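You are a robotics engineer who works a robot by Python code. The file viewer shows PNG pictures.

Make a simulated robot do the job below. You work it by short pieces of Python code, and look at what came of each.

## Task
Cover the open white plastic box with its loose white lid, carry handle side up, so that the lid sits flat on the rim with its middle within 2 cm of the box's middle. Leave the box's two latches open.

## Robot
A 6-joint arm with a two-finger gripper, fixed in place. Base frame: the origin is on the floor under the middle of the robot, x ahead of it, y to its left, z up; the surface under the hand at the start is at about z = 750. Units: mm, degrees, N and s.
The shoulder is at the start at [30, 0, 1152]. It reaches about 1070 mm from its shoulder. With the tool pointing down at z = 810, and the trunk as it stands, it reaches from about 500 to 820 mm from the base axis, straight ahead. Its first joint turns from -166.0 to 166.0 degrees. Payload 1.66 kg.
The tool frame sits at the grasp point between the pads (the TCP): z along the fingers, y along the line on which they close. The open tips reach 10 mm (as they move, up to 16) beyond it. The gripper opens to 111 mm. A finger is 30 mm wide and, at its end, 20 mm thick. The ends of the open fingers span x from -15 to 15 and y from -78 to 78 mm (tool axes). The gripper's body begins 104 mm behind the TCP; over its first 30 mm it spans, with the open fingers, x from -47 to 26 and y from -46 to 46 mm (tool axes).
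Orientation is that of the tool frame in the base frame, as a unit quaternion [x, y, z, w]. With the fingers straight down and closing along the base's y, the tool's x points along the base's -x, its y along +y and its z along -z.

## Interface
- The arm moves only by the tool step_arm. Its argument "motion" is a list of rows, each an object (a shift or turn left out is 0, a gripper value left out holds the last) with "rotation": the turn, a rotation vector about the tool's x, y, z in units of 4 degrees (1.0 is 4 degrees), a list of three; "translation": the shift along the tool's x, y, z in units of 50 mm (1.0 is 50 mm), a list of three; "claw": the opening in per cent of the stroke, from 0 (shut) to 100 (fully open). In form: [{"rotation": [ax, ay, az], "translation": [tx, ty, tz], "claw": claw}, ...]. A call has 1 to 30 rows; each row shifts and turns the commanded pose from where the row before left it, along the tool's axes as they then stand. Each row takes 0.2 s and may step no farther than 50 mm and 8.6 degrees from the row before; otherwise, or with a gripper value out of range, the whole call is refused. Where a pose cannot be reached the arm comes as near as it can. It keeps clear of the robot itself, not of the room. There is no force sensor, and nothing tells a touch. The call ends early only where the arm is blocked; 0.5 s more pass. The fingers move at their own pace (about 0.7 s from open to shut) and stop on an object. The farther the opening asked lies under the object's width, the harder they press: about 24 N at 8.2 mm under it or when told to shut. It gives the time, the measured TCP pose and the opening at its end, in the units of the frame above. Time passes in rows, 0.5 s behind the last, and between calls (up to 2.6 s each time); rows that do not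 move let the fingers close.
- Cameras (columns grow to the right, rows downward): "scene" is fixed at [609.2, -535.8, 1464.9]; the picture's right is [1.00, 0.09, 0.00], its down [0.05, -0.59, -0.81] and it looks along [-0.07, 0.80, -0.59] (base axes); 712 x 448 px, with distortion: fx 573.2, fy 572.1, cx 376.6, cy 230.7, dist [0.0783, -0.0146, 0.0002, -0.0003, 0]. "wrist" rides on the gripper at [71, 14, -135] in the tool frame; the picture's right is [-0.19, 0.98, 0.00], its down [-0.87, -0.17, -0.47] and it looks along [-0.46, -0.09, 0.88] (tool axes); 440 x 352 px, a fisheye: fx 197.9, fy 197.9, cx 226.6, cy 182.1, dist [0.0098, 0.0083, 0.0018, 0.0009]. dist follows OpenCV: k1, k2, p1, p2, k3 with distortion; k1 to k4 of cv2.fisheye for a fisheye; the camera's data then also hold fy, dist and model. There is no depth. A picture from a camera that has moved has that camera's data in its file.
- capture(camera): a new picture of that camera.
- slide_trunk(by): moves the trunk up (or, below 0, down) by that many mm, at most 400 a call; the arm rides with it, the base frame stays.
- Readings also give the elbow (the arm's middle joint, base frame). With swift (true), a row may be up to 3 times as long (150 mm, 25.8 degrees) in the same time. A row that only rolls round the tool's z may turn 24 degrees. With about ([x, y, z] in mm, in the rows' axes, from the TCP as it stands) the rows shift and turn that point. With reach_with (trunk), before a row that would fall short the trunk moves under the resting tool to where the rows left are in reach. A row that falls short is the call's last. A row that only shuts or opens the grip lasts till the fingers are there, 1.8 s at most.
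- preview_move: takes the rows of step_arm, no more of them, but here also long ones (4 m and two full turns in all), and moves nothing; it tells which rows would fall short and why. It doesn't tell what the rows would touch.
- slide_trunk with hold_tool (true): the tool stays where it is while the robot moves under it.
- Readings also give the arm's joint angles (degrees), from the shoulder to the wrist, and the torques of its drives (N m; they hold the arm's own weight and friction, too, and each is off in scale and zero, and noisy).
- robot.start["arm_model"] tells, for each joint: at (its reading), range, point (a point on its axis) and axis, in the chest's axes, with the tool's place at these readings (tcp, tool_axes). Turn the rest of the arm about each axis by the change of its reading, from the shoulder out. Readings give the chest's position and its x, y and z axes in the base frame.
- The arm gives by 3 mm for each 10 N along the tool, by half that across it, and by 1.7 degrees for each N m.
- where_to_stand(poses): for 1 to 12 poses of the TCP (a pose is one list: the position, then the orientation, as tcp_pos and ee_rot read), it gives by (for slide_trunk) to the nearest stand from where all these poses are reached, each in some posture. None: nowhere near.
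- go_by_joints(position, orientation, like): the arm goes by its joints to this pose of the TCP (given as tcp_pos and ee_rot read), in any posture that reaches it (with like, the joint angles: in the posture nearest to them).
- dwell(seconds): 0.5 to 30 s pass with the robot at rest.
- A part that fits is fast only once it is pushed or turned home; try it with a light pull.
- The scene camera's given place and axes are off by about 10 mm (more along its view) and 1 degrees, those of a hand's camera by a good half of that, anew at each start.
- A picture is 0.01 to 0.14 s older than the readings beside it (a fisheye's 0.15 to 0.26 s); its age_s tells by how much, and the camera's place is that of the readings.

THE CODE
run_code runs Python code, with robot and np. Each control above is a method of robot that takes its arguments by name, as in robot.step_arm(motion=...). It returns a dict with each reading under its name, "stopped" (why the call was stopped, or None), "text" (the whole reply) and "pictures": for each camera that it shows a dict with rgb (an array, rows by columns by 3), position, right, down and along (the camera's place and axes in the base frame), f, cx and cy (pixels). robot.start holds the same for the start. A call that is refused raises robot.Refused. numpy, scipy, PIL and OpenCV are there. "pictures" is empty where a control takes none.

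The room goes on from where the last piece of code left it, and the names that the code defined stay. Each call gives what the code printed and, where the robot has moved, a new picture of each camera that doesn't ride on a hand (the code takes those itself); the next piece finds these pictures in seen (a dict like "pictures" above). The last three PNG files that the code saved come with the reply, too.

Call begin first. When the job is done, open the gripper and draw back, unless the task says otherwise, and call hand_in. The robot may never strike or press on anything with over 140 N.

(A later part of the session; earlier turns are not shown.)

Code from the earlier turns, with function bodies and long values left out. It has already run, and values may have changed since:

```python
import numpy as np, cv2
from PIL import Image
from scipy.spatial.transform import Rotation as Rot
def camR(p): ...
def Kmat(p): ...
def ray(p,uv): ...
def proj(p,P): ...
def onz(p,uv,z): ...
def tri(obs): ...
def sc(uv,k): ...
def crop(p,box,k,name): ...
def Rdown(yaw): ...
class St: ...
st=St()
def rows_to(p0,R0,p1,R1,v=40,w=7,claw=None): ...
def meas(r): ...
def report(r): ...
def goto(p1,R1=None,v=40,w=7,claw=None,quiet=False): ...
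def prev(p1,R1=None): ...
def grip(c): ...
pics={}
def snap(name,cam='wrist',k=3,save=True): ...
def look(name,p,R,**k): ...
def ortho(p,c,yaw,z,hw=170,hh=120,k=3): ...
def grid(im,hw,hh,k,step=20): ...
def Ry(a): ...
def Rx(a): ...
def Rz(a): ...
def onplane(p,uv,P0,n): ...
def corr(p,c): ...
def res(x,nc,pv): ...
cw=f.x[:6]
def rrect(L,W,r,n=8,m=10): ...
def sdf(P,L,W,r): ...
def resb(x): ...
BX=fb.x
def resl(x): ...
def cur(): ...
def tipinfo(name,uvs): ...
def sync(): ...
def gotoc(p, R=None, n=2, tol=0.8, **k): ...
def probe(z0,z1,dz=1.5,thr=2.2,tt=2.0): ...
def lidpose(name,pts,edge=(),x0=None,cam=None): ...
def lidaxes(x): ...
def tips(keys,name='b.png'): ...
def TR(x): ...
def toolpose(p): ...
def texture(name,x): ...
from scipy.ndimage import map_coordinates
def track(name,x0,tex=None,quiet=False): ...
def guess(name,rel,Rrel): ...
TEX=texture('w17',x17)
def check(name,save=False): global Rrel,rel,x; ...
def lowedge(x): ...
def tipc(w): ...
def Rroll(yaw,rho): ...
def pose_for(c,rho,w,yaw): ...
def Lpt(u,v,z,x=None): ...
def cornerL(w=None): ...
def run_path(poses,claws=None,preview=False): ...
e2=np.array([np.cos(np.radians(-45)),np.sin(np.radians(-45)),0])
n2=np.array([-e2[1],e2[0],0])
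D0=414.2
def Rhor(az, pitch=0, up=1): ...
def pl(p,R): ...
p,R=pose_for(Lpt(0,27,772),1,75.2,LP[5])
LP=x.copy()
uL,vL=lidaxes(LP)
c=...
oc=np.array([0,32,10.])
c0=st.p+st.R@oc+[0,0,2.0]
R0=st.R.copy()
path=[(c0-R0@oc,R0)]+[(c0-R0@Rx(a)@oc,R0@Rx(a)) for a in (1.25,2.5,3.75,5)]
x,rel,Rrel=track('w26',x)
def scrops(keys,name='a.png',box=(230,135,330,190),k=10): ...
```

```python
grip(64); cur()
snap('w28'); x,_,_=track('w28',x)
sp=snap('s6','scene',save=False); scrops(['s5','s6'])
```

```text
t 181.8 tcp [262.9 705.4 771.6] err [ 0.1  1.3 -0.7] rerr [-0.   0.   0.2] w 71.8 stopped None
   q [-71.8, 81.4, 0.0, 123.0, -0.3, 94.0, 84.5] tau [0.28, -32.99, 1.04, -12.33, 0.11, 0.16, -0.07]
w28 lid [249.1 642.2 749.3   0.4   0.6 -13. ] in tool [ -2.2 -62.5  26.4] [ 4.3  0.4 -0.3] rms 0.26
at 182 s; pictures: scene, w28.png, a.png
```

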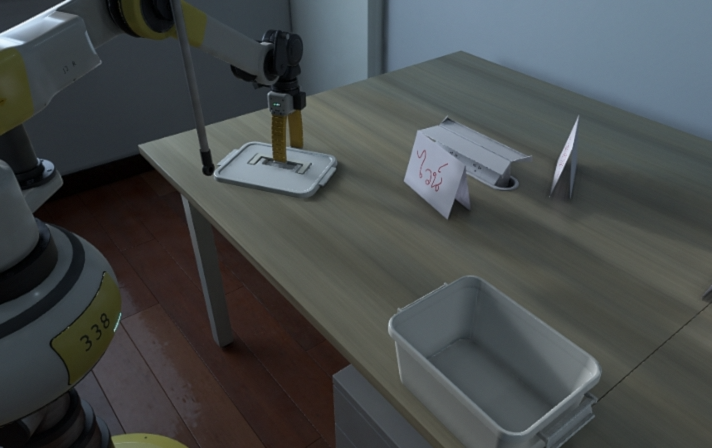

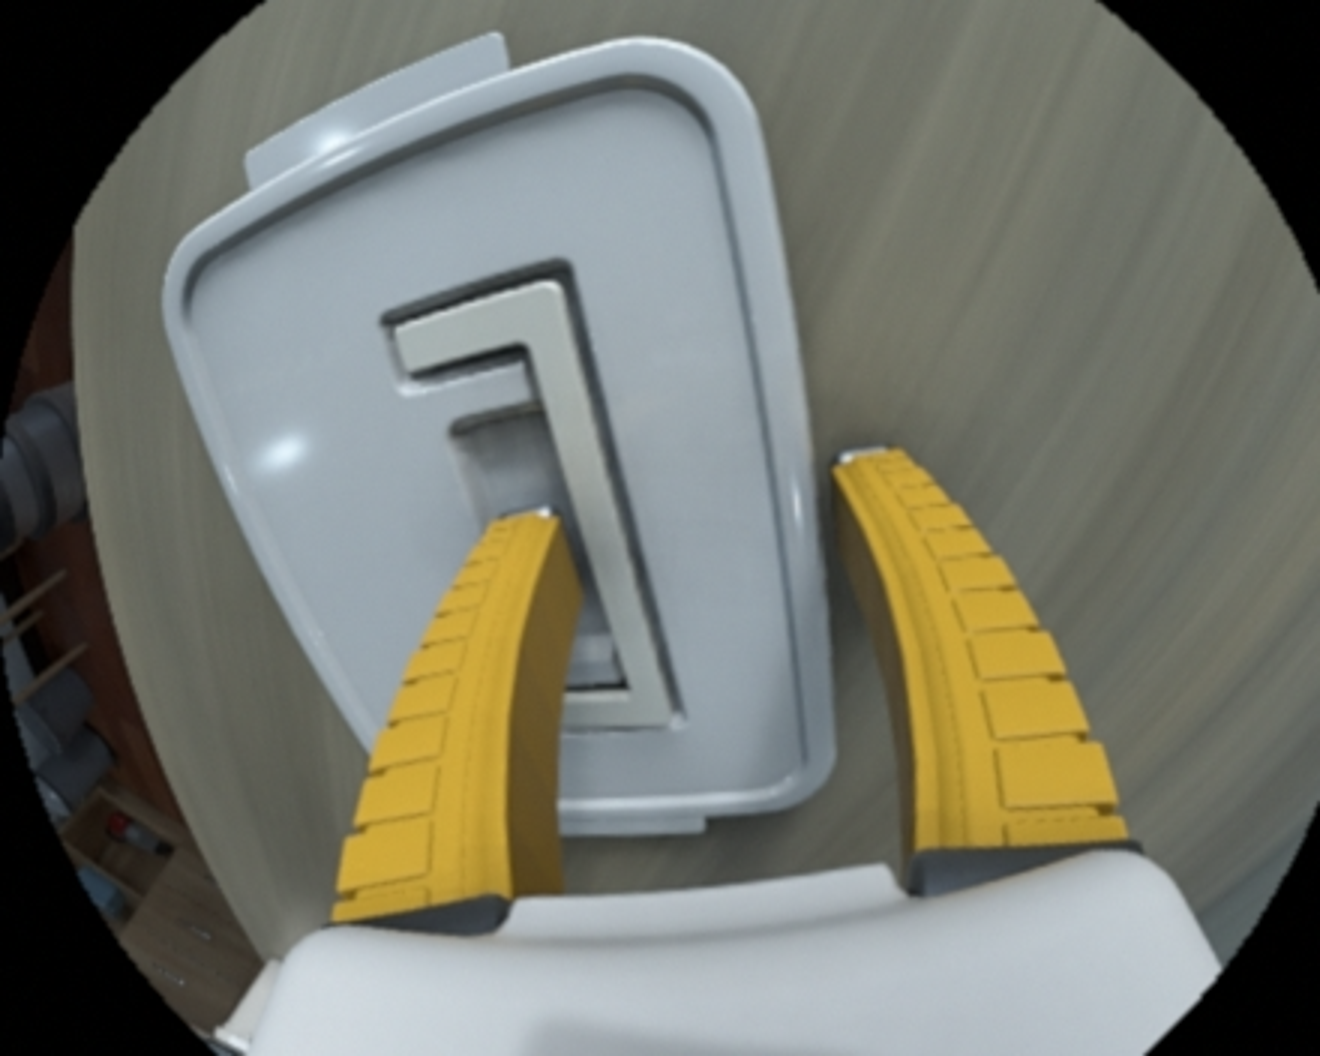

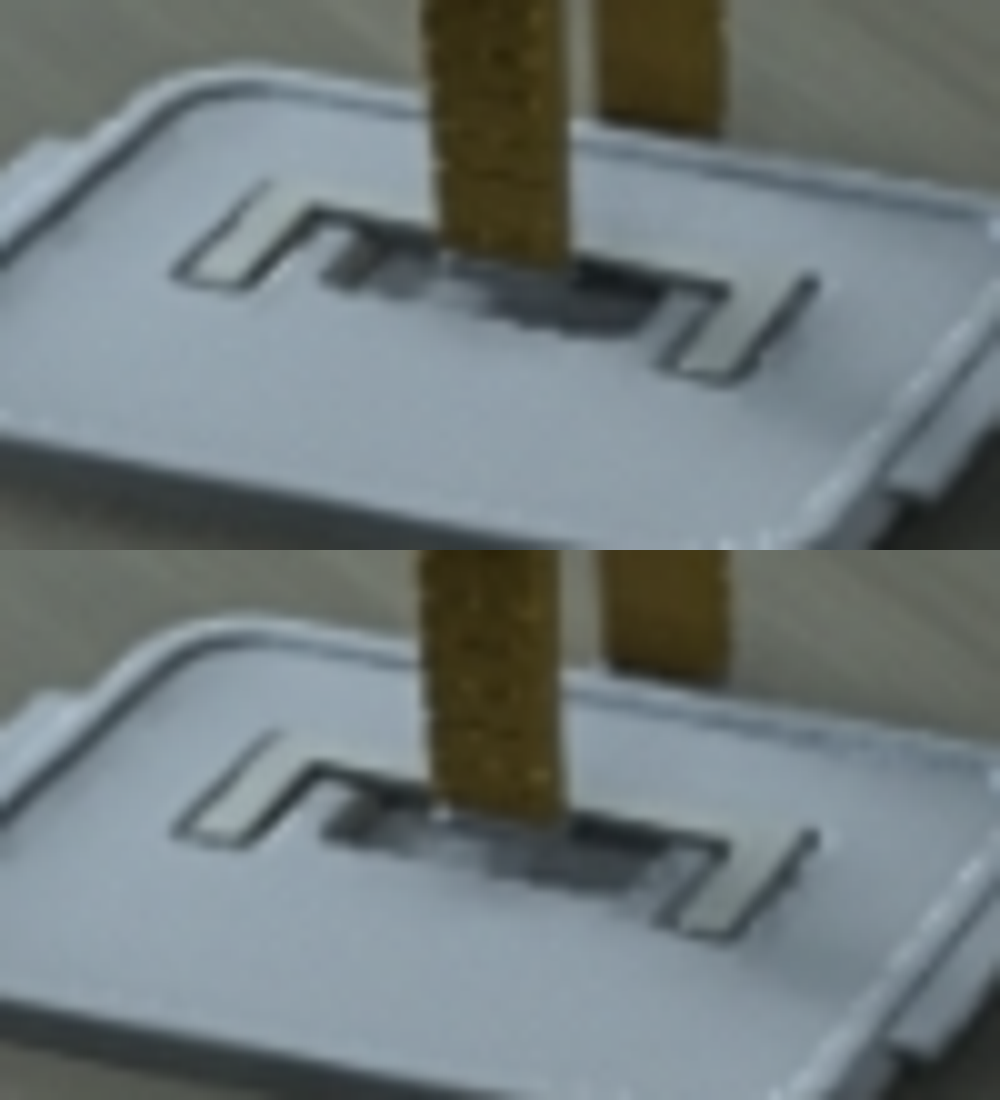

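```python
def regrasp_down(rho=1,v=28.0):
    global LP,uL,vL
    w=st.last['width']; sync()
    p,R=pose_for(Lpt(0,v,763.5),rho,w,LP[5]); goto(p,R,w=1.5,v=2); print(cornerL())
    print(probe(st.p[2]-2,762,1.2,thr=3,tt=1.8)); cur(); print(cornerL())
LP=x.copy(); uL,vL=lidaxes(LP)
regrasp_down()
grip(59); grip(56)
cur(); snap('w29',save=False); x,rel,Rrel=track('w29',LP)
sp=snap('s7','scene',save=False)
c0=st.p+st.R@oc+[0,0,2.0]; R0=st.R.copy()
path=[(c0-R0@oc,R0)]+[(c0-R0@Rx(a)@oc,R0@Rx(a)) for a in (1.25,2.5,3.75,5)]
run_path(path); cur(); print(cornerL())
snap('w30'); x,rel,Rrel=track('w30',x); print(np.round(lowedge(x),1))
sp=snap('s8','scene',save=False); scrops(['s7','s8'])
```

```text
t 183.9 tcp [266.3 704.  773.5] err [ 3.1  0.7 -0.5] rerr [-0.1  0.5  0.1] w 71.8 stopped None
   q [-71.4, 77.4, 0.0, 127.7, 0.4, 89.3, 84.4] tau [0.39, -33.2, 0.9, -11.93, 0.2, -0.08, -0.04]
[  2.8  29.3 763.2]
cmd 772.0 meas 770.7 dev -0.9 [264.9 704.2] dtau [0.26, 0.05, 0.02, -0.09, 0.08, 0.03, -0.06] w 71.8
cmd 770.8 meas 770.7 dev 0.3 [264.5 704.2] dtau [0.11, 0.25, 0.15, 0.21, 0.01, -0.02, 0.0] w 71.8
cmd 769.6 meas 768.9 dev -0.3 [263.  703.1] dtau [-0.09, -0.24, 0.13, 0.43, -0.03, -0.06, 0.05] w 71.8
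cmd 768.4 meas 769.0 dev 1.0 [262.2 702.8] dtau [-0.08, 1.18, 0.23, 0.4, -0.02, -0.01, -0.02] w 71.8
cmd 767.2 meas 768.8 dev 2.0 [262.2 702.6] dtau [-0.17, 1.85, 0.14, 1.39, 0.02, -0.1, -0.06] w 71.8
(np.float64(767.1663374492841), np.float64(768.8))
[ -0.8  26.9 758.5]
t 188.1 tcp [263.7 702.5 768.2] err [ 0.5 -0.8  1. ] rerr [-0.6  0.2 -0.1] w 67.4 stopped None
   q [-71.6, 78.0, 0.0, 127.8, 0.1, 89.7, 84.7] tau [0.36, -30.67, 1.11, -11.01, 0.42, -0.52, -0.04]
t 188.9 tcp [263.7 702.4 768.4] err [ 0.5 -0.9  1.2] rerr [-0.4  0.3  0.1] w 64.4 stopped None
   q [-71.6, 77.9, 0.0, 127.9, 0.2, 89.5, 84.6] tau [0.76, -31.24, 0.87, -9.57, 0.12, -0.14, 0.0]
w29 lid [249.8 640.8 750.    0.3   0.5 -12.9] in tool [ -2.  -63.4  19.1] [-0.4  0.3  0.1] rms 0.19
t 190.7 tcp [263.9 703.1 770.7] err [ 0.5 -1.2 -1.2] rerr [ 0.1  0.2 -0.1] w 64.4 stopped None
   q [-71.7, 81.1, 0.0, 123.2, -0.1, 93.9, 84.8] tau [0.56, -33.4, 0.78, -12.23, 0.09, 0.27, -0.06]
[  0.7  30.7 762.7]
w30 lid [250.4 639.8 755.   -2.6   0.5 -13. ] in tool [ -2.  -63.2  21.5] [1.3 0.2 0.1] rms 0.31
[759.4 750.7]
at 191 s; pictures: scene, w30.png, a.png
```

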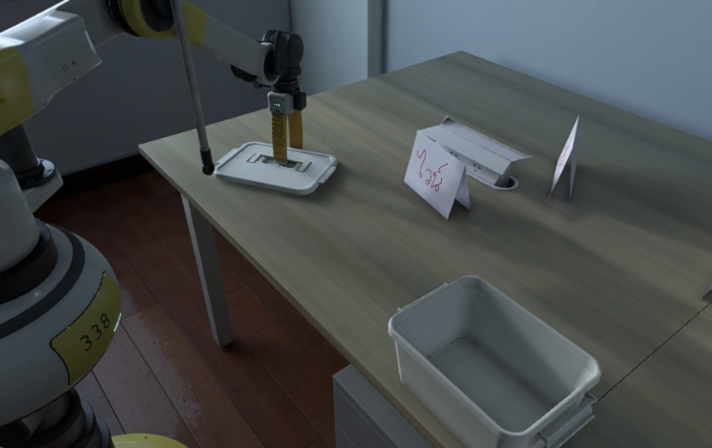

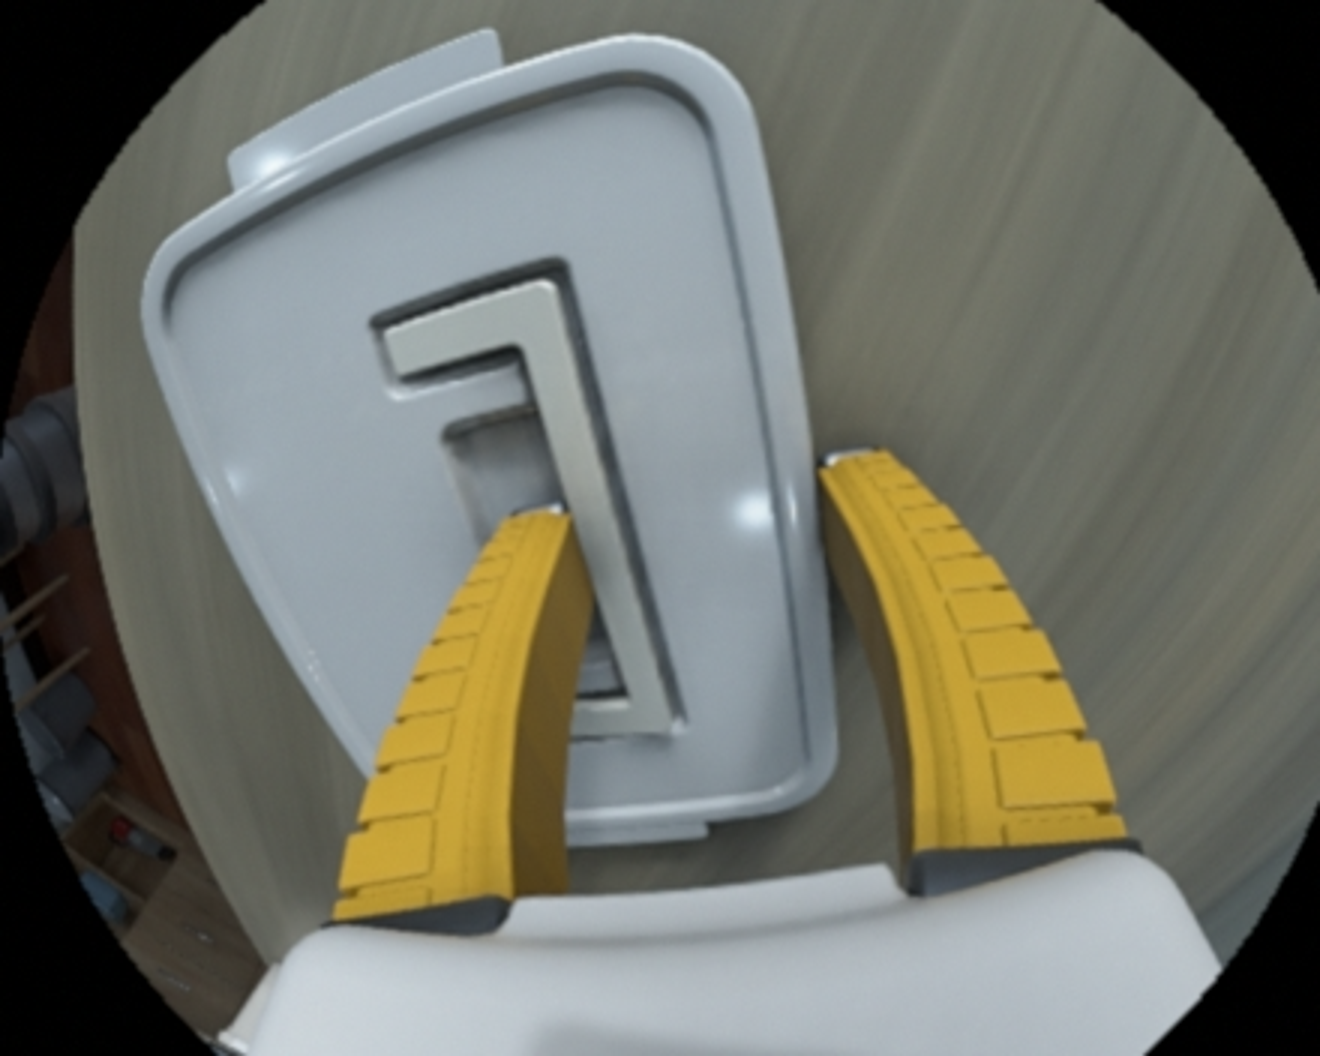

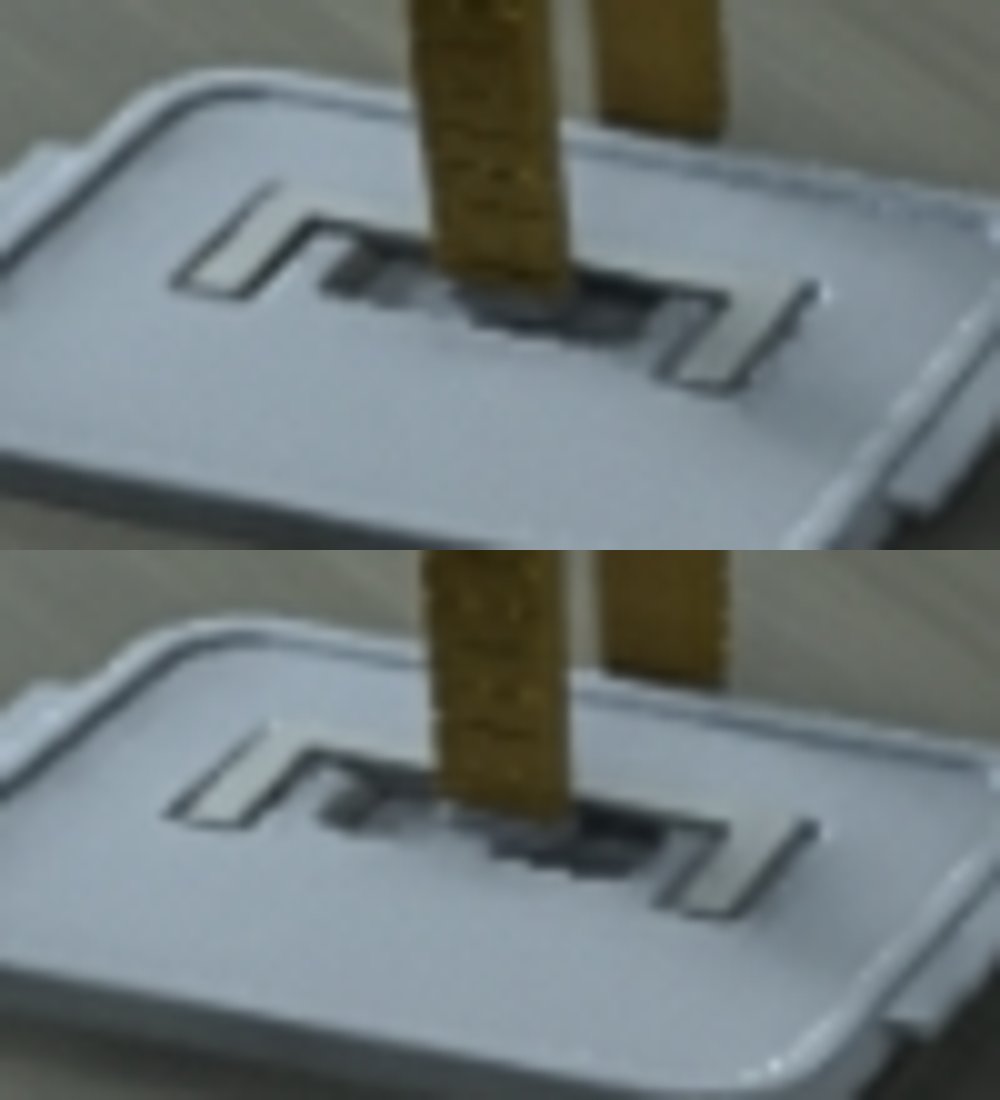

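```python
c0=st.p+st.R@oc; R0=st.R.copy()
run_path([(c0-R0@Rx(a)@oc,R0@Rx(a)) for a in (-1,-2)])
check('w31'); print(np.round(lowedge(x),1))
grip(64); cur(); snap('w32',save=False); x,_,_=track('w32',x); LP=x.copy(); uL,vL=lidaxes(LP)
snap('s9','scene',save=False)
regrasp_down()
grip(60.3); grip(57.2)
cur(); snap('w33',save=False); x,rel,Rrel=track('w33',LP)
snap('s10','scene',save=False)
c0=st.p+st.R@oc+[0,0,2.0]; R0=st.R.copy()
path=[(c0-R0@oc,R0)]+[(c0-R0@Rx(a)@oc,R0@Rx(a)) for a in (1.25,2.5,3.75,5)]
run_path(path); cur(); print(cornerL())
snap('w34'); x,rel,Rrel=track('w34',x); print(np.round(lowedge(x),1))
snap('s11','scene',save=False); scrops(['s9','s10','s11'])
```

```text
t 192.2 tcp [264.  704.5 770.5] err [ 0.7  0.6 -0.3] rerr [ 0.1  0.1 -0.1] w 64.4 stopped None
   q [-71.7, 79.5, 0.0, 125.4, -0.1, 92.0, 84.7] tau [0.56, -33.04, 0.99, -12.25, 0.1, 0.19, -0.1]
w31 lid [249.9 639.9 753.   -0.7   0.5 -13. ] in tool [ -2.  -63.1  21.6] [1.4 0.4 0.1] rms 0.29
    w 64.4 t 192.7
[754.2 751.8]
t 193.4 tcp [264.1 704.3 770.6] err [ 0.8  0.4 -0.2] rerr [ 0.1  0.1 -0.1] w 71.7 stopped None
   q [-71.7, 79.5, 0.0, 125.5, -0.1, 92.0, 84.7] tau [0.5, -32.76, 0.83, -12.02, 0.08, 0.1, -0.03]
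w32 lid [249.9 640.2 751.3   0.3   0.5 -13. ] in tool [ -2.  -62.7  23.4] [2.3 0.4 0.1] rms 0.22
t 195.6 tcp [263.  701.3 774.1] err [-1.   0.1  0.1] rerr [ 0.2  0.1 -0.1] w 71.7 stopped None
   q [-71.5, 76.4, 0.0, 128.7, 0.2, 89.0, 84.6] tau [0.78, -32.26, 1.16, -11.81, 0.21, 0.05, -0.04]
[ -1.1  27.9 763.5]
cmd 772.0 meas 773.0 dev 1.1 [263.4 700.2] dtau [0.0, -0.48, 0.13, 0.21, 0.01, 0.04, -0.01] w 71.7
cmd 770.8 meas 770.5 dev -0.2 [263.4 700.4] dtau [0.1, -0.3, 0.08, 0.23, 0.0, 0.0, 0.01] w 71.7
cmd 769.6 meas 769.9 dev 0.4 [263.8 699.4] dtau [-0.08, -0.53, 0.11, 0.17, -0.02, 0.02, 0.03] w 71.7
cmd 768.4 meas 769.8 dev 1.5 [263.9 699.4] dtau [1.37, 0.95, 0.08, 0.93, -0.25, -0.19, -0.07] w 71.7
cmd 767.2 meas 769.4 dev 2.3 [264.2 699.2] dtau [-1.32, 1.41, 0.01, 1.2, 0.4, 0.07, 0.01] w 71.7
cmd 766.0 meas 769.1 dev 3.2 [264.1 700.7] dtau [-0.42, 2.39, -0.02, 2.04, 0.32, -0.47, 0.02] w 71.9
(np.float64(765.9698391626284), np.float64(769.1))
[  0.3  27.6 758.8]
t 200.2 tcp [263.9 700.6 769.3] err [-0.1 -0.6  3.3] rerr [-0.4  0.4  0. ] w 68.8 stopped None
   q [-71.4, 77.6, 0.0, 128.4, 0.3, 89.5, 84.4] tau [0.74, -30.42, 1.02, -9.09, 0.36, -0.19, -0.05]
t 200.6 tcp [263.9 700.5 769.5] err [-0.1 -0.7  3.5] rerr [-0.2  0.  -0.1] w 65.6 stopped None
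   q [-71.5, 77.5, 0.0, 128.5, 0.0, 89.3, 84.5] tau [0.68, -29.63, 1.12, -9.19, 0.19, 0.05, -0.01]
w33 lid [249.  639.  750.1   0.1   0.5 -12.9] in tool [ -1.4 -62.2  18.9] [-0.5  0.5  0. ] rms 0.19
t 202.7 tcp [264.4 702.3 771.2] err [0.2 0.1 0.5] rerr [0.1 0.1 0.1] w 65.4 stopped None
   q [-71.6, 80.8, 0.0, 123.8, -0.3, 93.9, 84.6] tau [0.21, -33.23, 0.98, -11.66, 0.01, 0.21, 0.02]
[  0.2  31.5 763.3]
w34 lid [249.5 637.3 751.1  -0.3   0.6 -13.1] in tool [ -1.3 -62.4  24.9] [ 3.6  0.5 -0.1] rms 0.44
[751.6 750.5]
at 203 s; pictures: scene, w34.png, a.png
```

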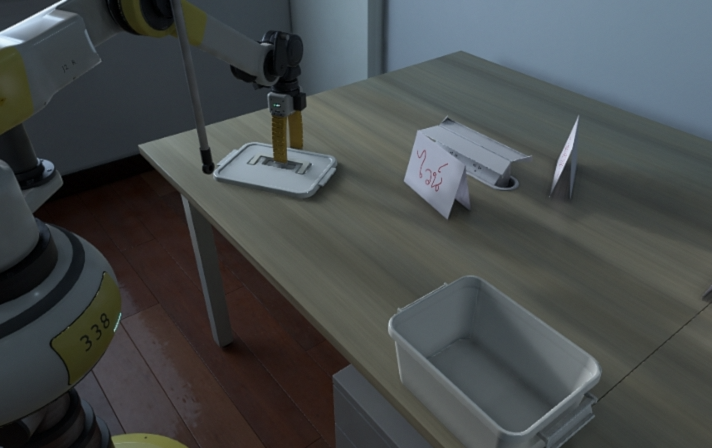

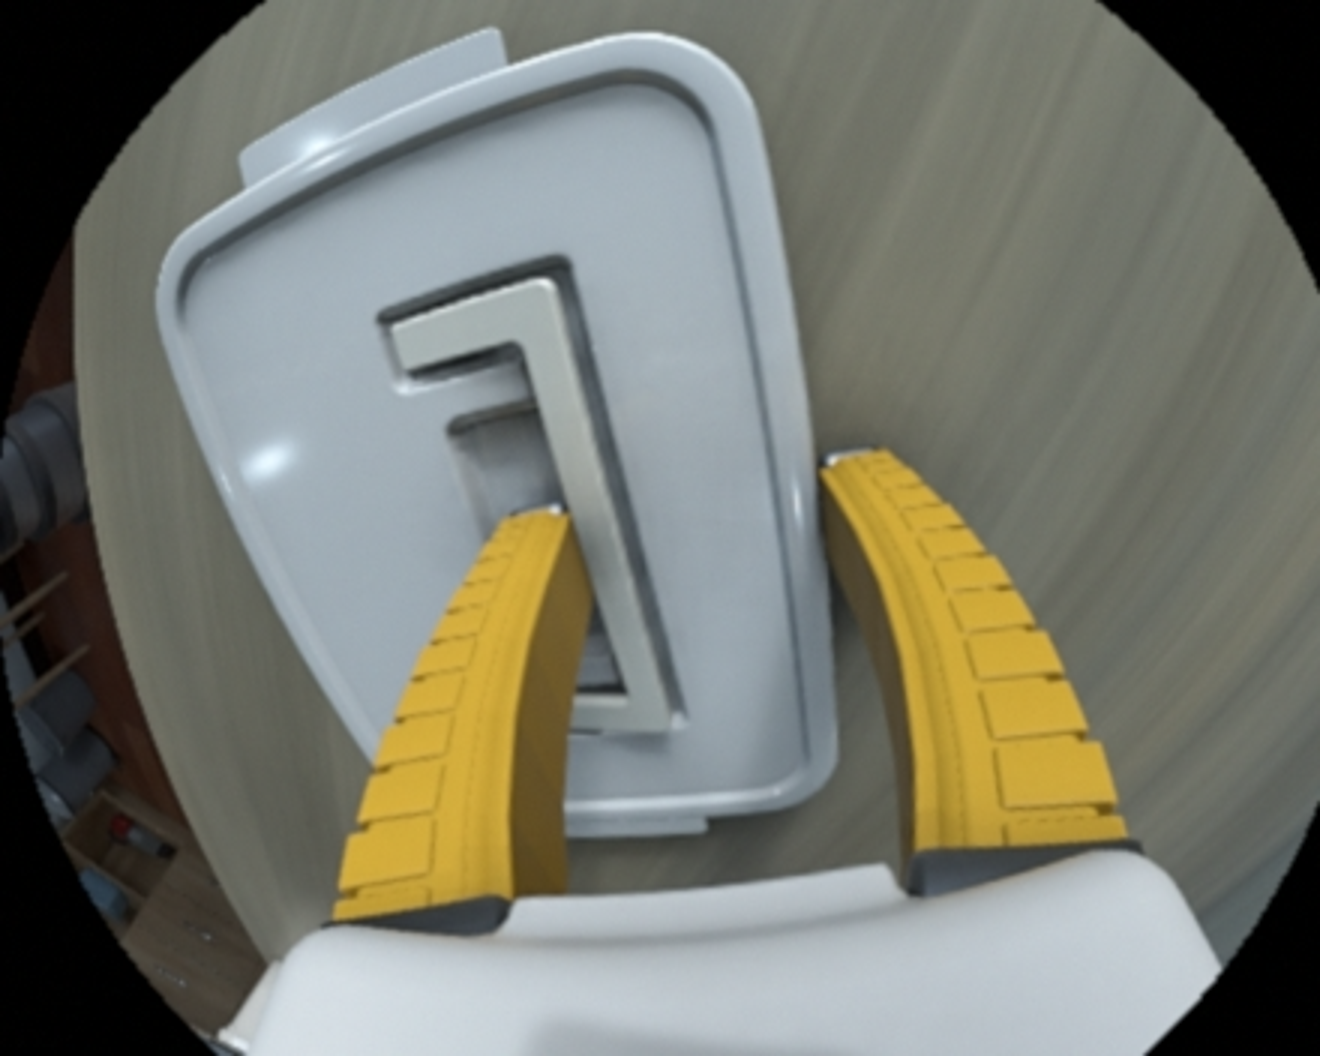

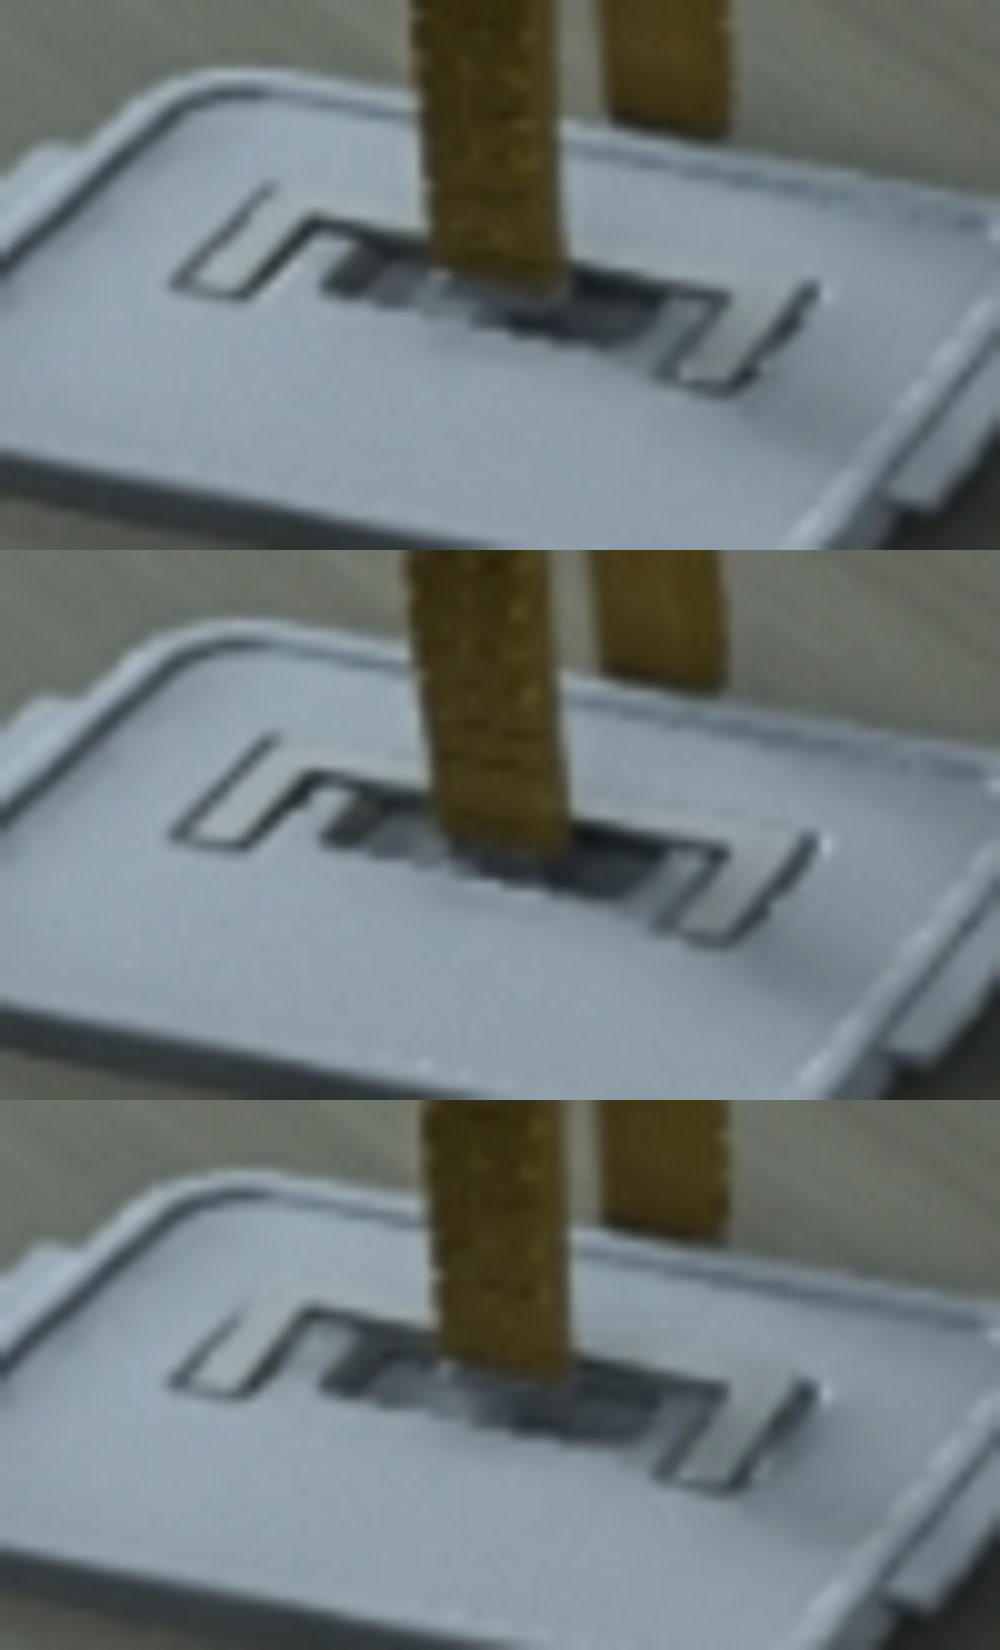

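```python
# lid texture without the handle, and a handle-angle fit by colour
P_,val_=TEX; keep=~((np.abs(P_[:,0])<82)&(P_[:,1]>-14)&(P_[:,1]<52)); TEX2=(P_[keep],val_[keep])
gu,gv=np.meshgrid(np.arange(-72,72.1,1.),np.arange(-7,42.6,0.7)); hm=(gv>30.7)|(np.abs(gu)>57.5)
HP=np.c_[gu[hm],gv[hm],np.full(hm.sum(),10.1)]; HZ=np.array([0,0,7.8])
def hangle(name,x0,rng=np.arange(-4,40,0.5)):
    x,_,_=track(name,x0,TEX2,quiet=True); q=corr(pics[name],cw); t,R=TR(x)
    rgb=cv2.GaussianBlur(q['rgb'].astype(np.float32),(0,0),0.6)
    be=(rgb[...,0]-rgb[...,2])/(rgb.mean(2)+1); yel=cv2.dilate((be>0.25).astype(np.uint8),np.ones((5,5),np.uint8)).astype(np.float32)
    sc_=np.clip((be+0.13)/0.10,0,1)*np.clip((rgb.mean(2)-70)/50,0,1)
    uv0=proj(q,t+HP@R.T); out=[]
    for a in rng:
        uv=proj(q,t+((HP-HZ)@Rx(a).T+HZ)@R.T); ok=map_coordinates(yel,[uv[:,1],uv[:,0]],order=0)<0.5
        out.append(map_coordinates(sc_,[uv[:,1],uv[:,0]],order=1)[ok].mean())
    a=rng[np.argmax(out)]; print(name,'lid',x,'phi',a,'score %.2f'%max(out)); return x,a
def gfrom(name): 
    g=LP.copy(); return g
for k in ('w25','w26','w27','w28','w29','w30','w31','w32','w33','w34'): hangle(k,track(k,guess(k,np.array([-2,-63,22.]),np.diag([-1,1,-1.])@Rx(1.5)),quiet=True)[0])
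```

```text
w25 lid [248.4 640.6 750.1  -0.1   0.5 -12.8] phi -3.5 score 0.73
w26 lid [249.5 642.5 751.8  -1.6   0.2 -12.9] phi 2.0 score 0.73
w27 lid [249.  642.3 750.8  -1.1   0.4 -12.9] phi 2.5 score 0.73
w28 lid [249.  642.4 749.    0.    0.5 -12.9] phi 1.0 score 0.74
w29 lid [249.7 641.  749.8   0.1   0.4 -12.8] phi 0.0 score 0.74
w30 lid [250.4 640.  754.8  -2.9   0.4 -12.9] phi 2.5 score 0.74
w31 lid [249.8 640.1 752.7  -1.1   0.4 -12.9] phi 3.0 score 0.71
w32 lid [249.9 640.4 751.   -0.1   0.4 -12.9] phi 1.0 score 0.72
w33 lid [249.  639.1 749.9  -0.1   0.5 -12.9] phi -0.5 score 0.74
w34 lid [249.5 637.5 750.8  -0.8   0.5 -13. ] phi 5.5 score 0.72
at 203 s; pictures: none, as the robot has not moved
```

```python
pf=c0-[0,0,2.0]-R0@oc+[0,0,0.8]; Rf=R0.copy()
cur(); snap('w35',save=False); x,a=hangle('w35',x)
grip(62.5)
goto(pf,Rf,v=3,w=2)
grip(54)
cur(); print(cornerL()); snap('w36'); x,a=hangle('w36',LP)
snap('s12','scene',save=False); scrops(['s11','s12'])
```

```text
w35 lid [249.5 637.5 750.7  -0.8   0.5 -13. ] phi 5.5 score 0.72
t 204.4 tcp [264.4 702.2 771.3] err [0.2 0.  0.6] rerr [0.1 0.1 0.1] w 69.9 stopped None
   q [-71.6, 80.7, 0.0, 123.8, -0.3, 93.9, 84.6] tau [0.33, -33.02, 0.95, -12.32, 0.13, 0.17, 0.01]
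t 205.4 tcp [264.  700.1 768.4] err [ 0.  -1.1  1.6] rerr [-0.3  0.   0.2] w 69.9 stopped None
   q [-71.5, 77.4, 0.0, 128.7, 0.1, 89.3, 84.4] tau [0.4, -30.78, 0.95, -11.13, 0.01, -0.11, 0.03]
t 206.2 tcp [263.9 699.8 768.9] err [-0.1 -1.4  2.1] rerr [-0.1  0.2  0.1] w 64.3 stopped None
   q [-71.5, 77.2, 0.0, 128.8, 0.3, 89.2, 84.4] tau [-0.24, -30.64, 0.89, -10.26, 0.41, -0.51, -0.05]
[  0.3  30.3 758.2]
w36 lid [249.4 636.6 750.   -0.1   0.5 -12.8] phi 3.0 score 0.73
at 207 s; pictures: scene, w36.png, a.png
```

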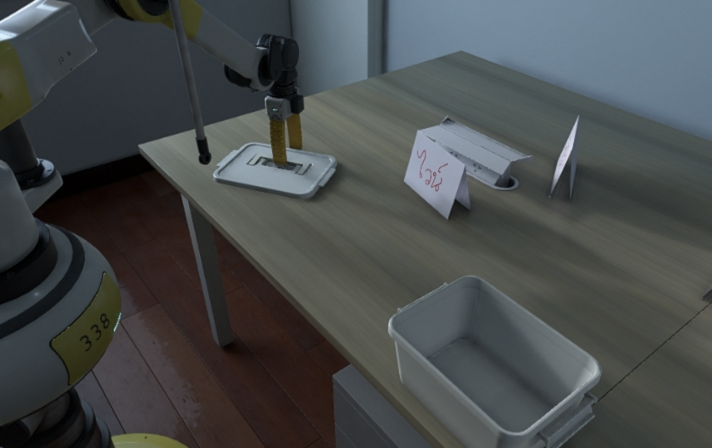

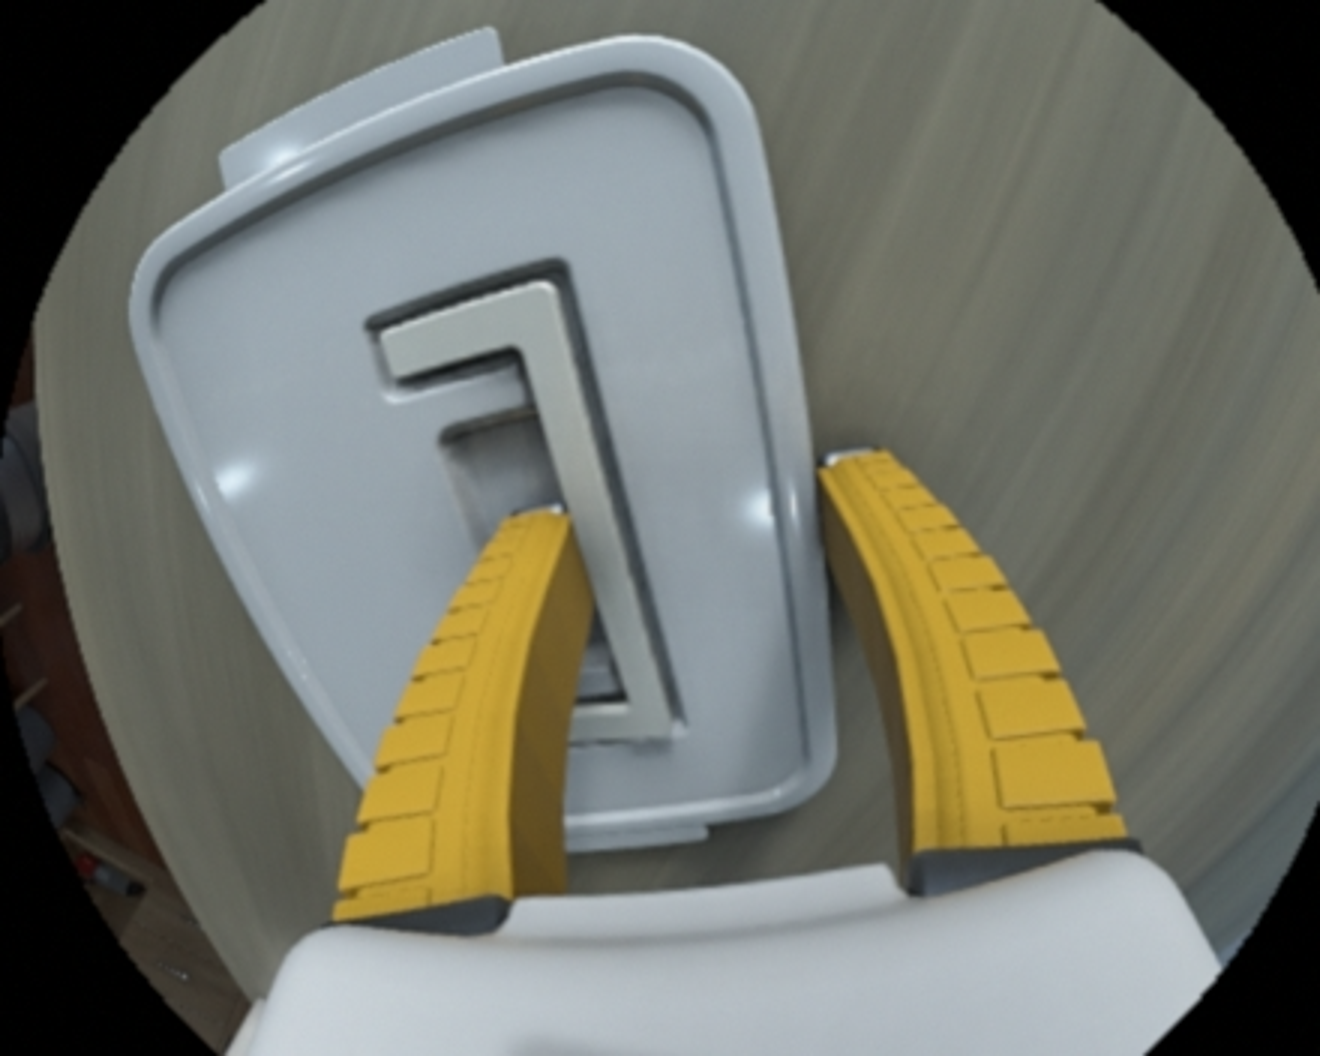

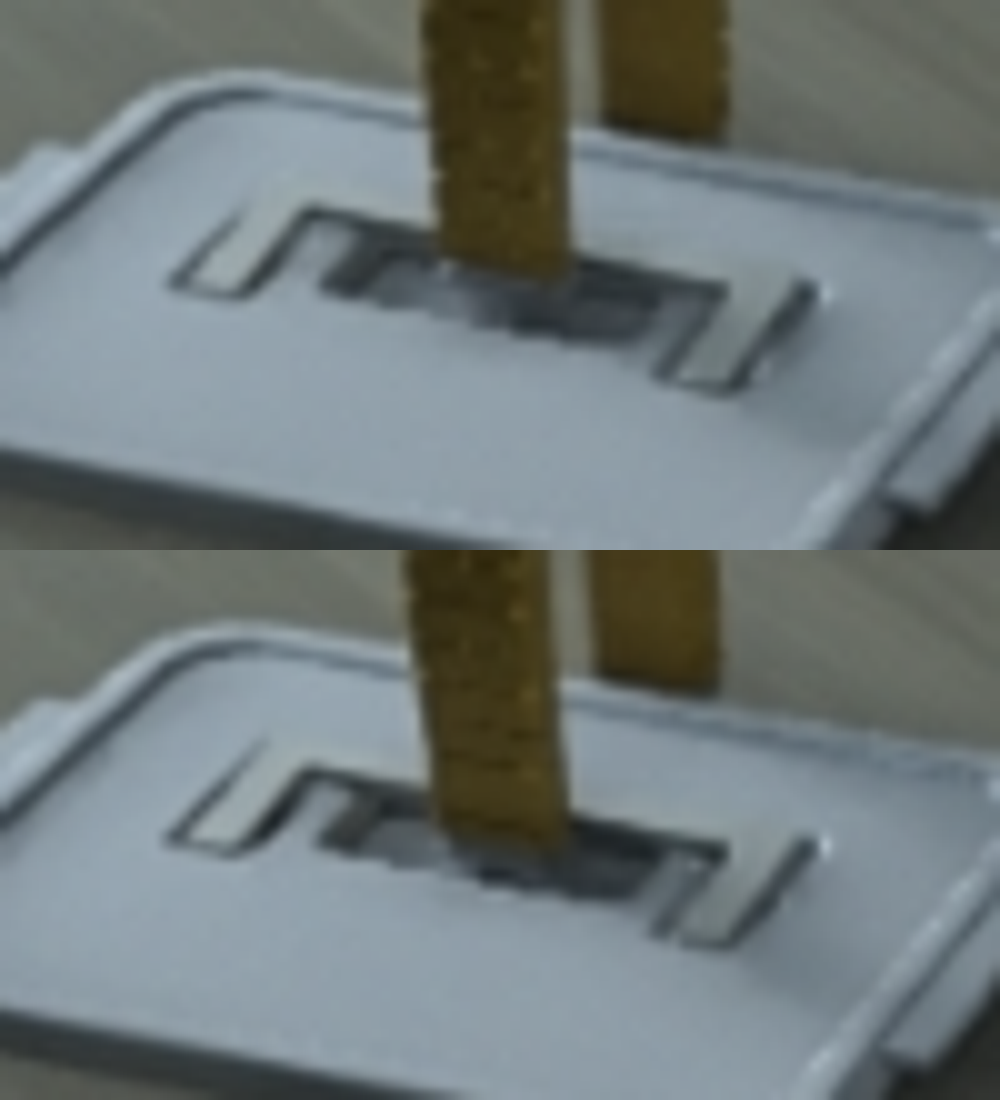

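```python
def check(name,save=False):
    global x,rel,Rrel
    cur(); snap(name,save=save); x,a=hangle(name,guess(name,rel,Rrel))
    tp,tR=toolpose(pics[name]); t,R=TR(x); rel=tR.T@(t-tp); Rrel=tR.T@R
    rr=Rot.from_matrix(np.diag([-1,1,-1.])@Rrel).as_rotvec(degrees=True)
    print('    rel',rel,rr,'edges',np.round(lowedge(x),1),'w',st.last['width'],'t',st.last['time'])
rel=np.array([-2,-63,19.]);Rrel=np.diag([-1,1,-1.])
check('w37')
goto(st.p+[0,0,7],v=2,quiet=True); check('w38')
goto(st.p+[0,0,6],v=2,quiet=True); check('w39',True)
snap('s13','scene',save=False); crop(pics['s13'],(200,100,350,210),8,'a.png')
```

```text
w37 lid [249.5 636.6 750.   -0.1   0.5 -12.8] phi 3.0 score 0.71
    rel [ -2.1 -63.3  19.3] [-1.   0.2  0. ] edges [750.1 749.9] w 64.3 t 207.2
w38 lid [248.6 637.6 753.6   0.3   0.4 -12.9] phi 4.0 score 0.71
    rel [ -2.1 -63.2  19.6] [-0.9  0.2 -0. ] edges [753.2 754.1] w 64.3 t 208.8
w39 lid [249.8 638.9 760.1   0.    0.4 -12.8] phi 4.0 score 0.73
    rel [ -2.1 -63.2  19.5] [-0.9  0.2 -0. ] edges [760.1 760.1] w 64.3 t 210.3
at 210 s; pictures: scene, w39.png, a.png
```

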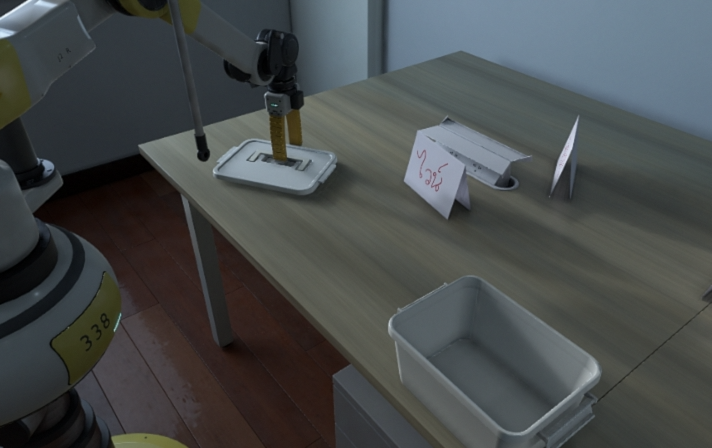

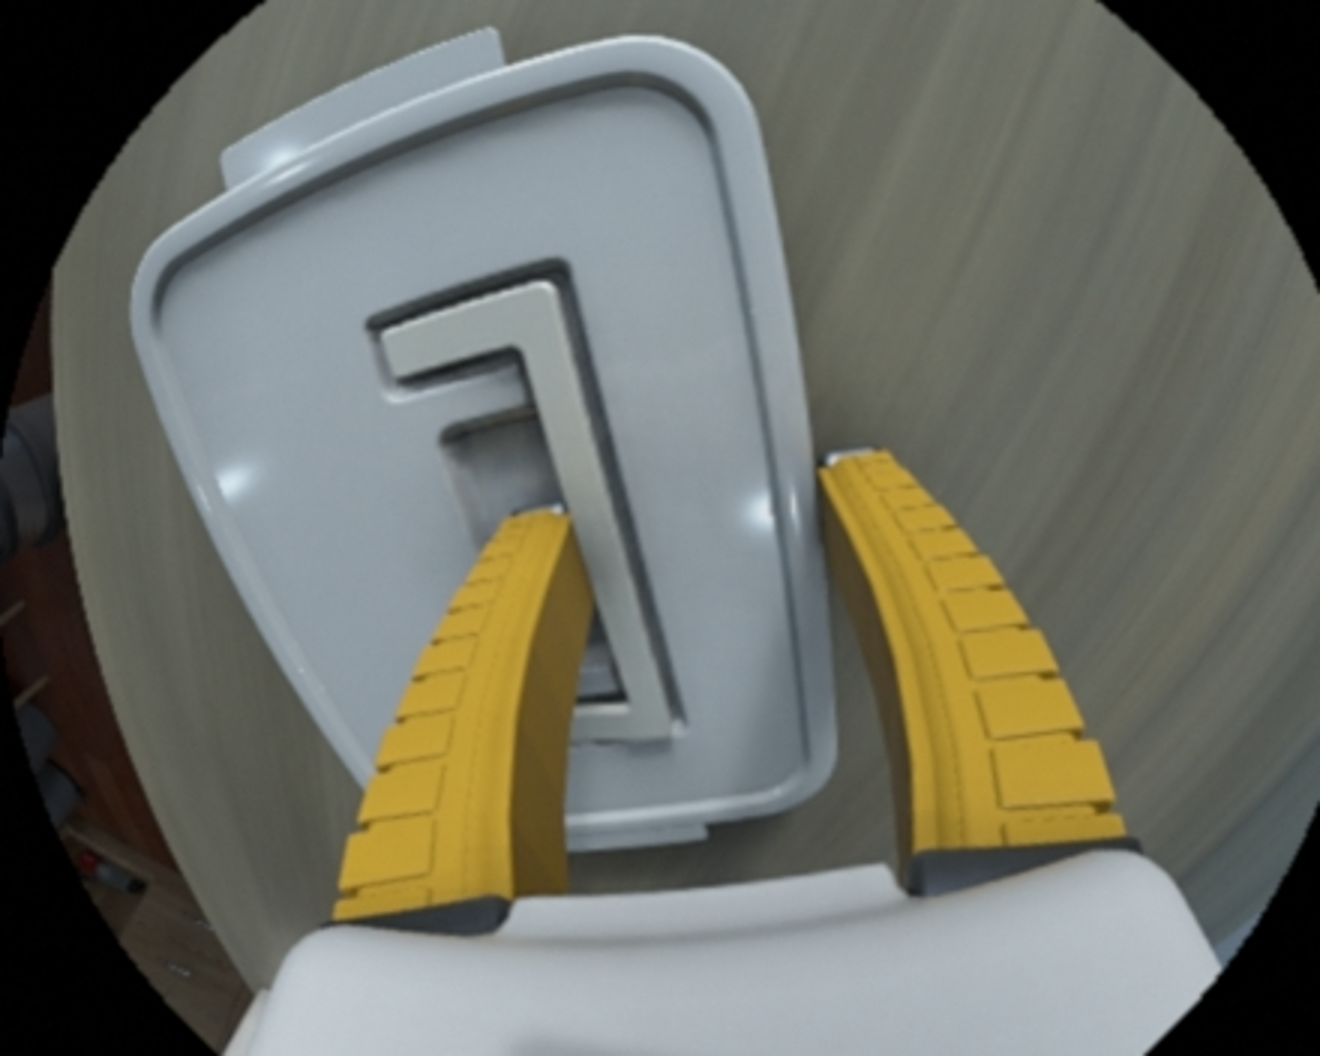

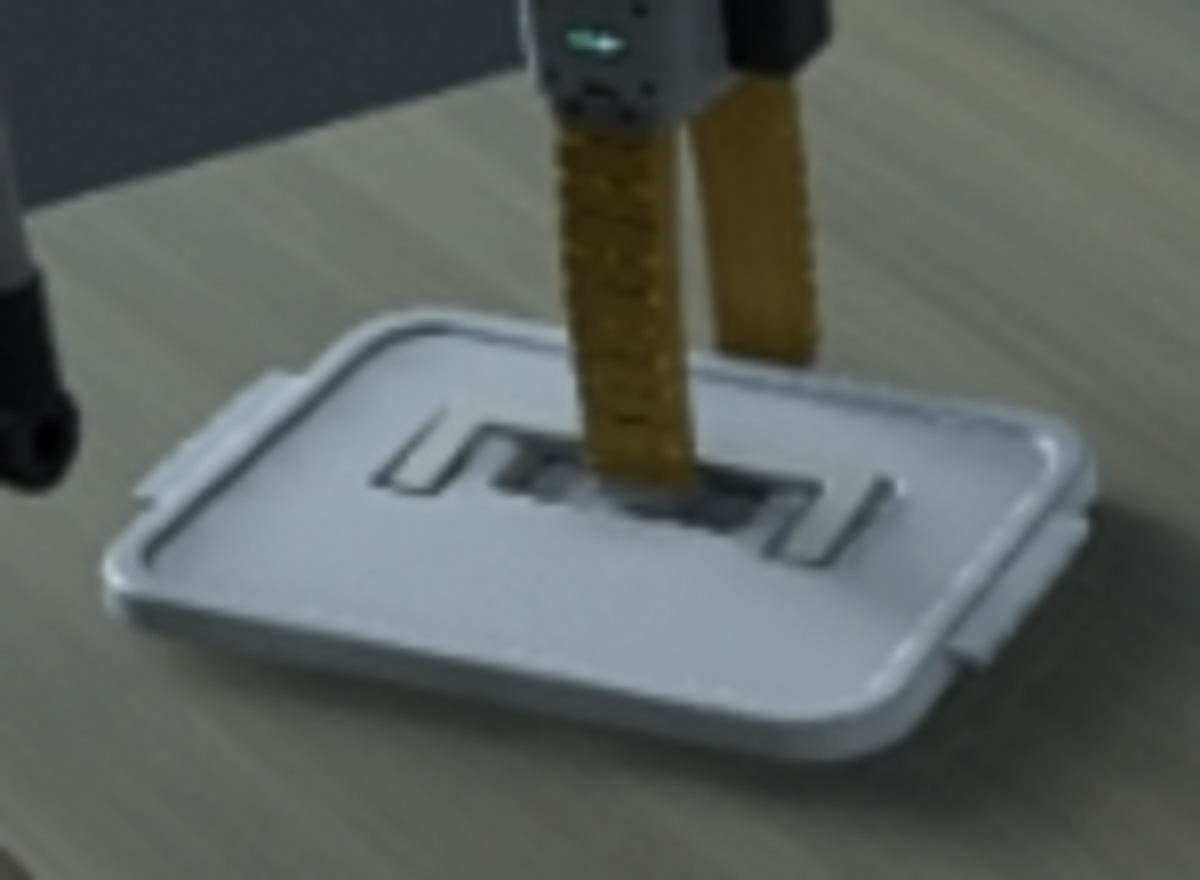

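```python
p0=st.p.copy();R0=st.R.copy()
run_path([(p0+d,R0) for d in (np.array([0,0,12.]),np.zeros(3),np.array([0,0,12.]),np.zeros(3),uL*15,np.zeros(3),vL*15,np.zeros(3))])
check('w40')
def tool_for(c,yaw,rx=0,ry=0.4):
    Rl=Rz(yaw)@Ry(ry)@Rx(rx); Rt=Rl@Rrel.T; return np.array(c,float)-Rt@rel,Rt
if abs(rel[2]-19.5)<1 and st.last['width']>63:
    p,R=tool_for(e2*(-130)+n2*(D0+205)+[0,0,765],-35); goto(p,R,v=12,w=2); check('w41')
    if abs(rel[2]-19.5)<1:
        p,R=tool_for(e2*(110)+n2*(D0+190)+[0,0,765],BX[3]); goto(p,R,v=12,w=2); check('w42',True)
```

```text
t 212.4 tcp [263.5 699.4 779.9] err [-0.5 -1.8  0.1] rerr [-0.1  0.1  0.1] w 64.3 stopped None
   q [-71.5, 75.8, 0.0, 128.5, 0.1, 89.1, 84.4] tau [-0.12, -33.49, 0.99, -12.01, 0.13, 0.04, 0.01]
w40 lid [250.2 636.4 760.8  -0.1   0.3 -12.9] phi 4.0 score 0.71
    rel [ -2.1 -63.2  19.5] [-0.9  0.2  0. ] edges [761.  760.7] w 64.3 t 212.9
t 216.1 tcp [379.9 581.4 784.4] err [-0.3 -1.  -1.1] rerr [ 0.1 -0.1 -0. ] w 64.3 stopped None
   q [-58.9, 67.7, 0.0, 138.7, 0.1, 89.0, 93.9] tau [0.48, -29.93, 1.02, -10.65, 0.07, 0.11, 0.02]
w41 lid [344.9 529.  766.4  -0.1   0.4 -34.9] phi 5.0 score 0.70
    rel [ -2.1 -63.6  19.5] [-1.   0.2  0.1] edges [766.5 766.3] w 64.3 t 216.6
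t 221.3 tcp [548.9 392.  786.9] err [-0.4 -2.7  1.3] rerr [-0.1  0.1  0.1] w 64.3 stopped None
   q [-37.0, 64.8, 0.0, 143.0, 0.3, 89.2, 83.2] tau [-0.05, -29.29, 0.9, -9.56, 0.07, -0.08, 0.02]
w42 lid [501.1 348.3 765.9   0.5   0.6 -46.3] phi 4.0 score 0.65
    rel [ -2.1 -64.1  19.6] [-0.3  0.3 -0.1] edges [765.2 766.7] w 64.3 t 221.8
at 222 s; pictures: scene, w42.png
```

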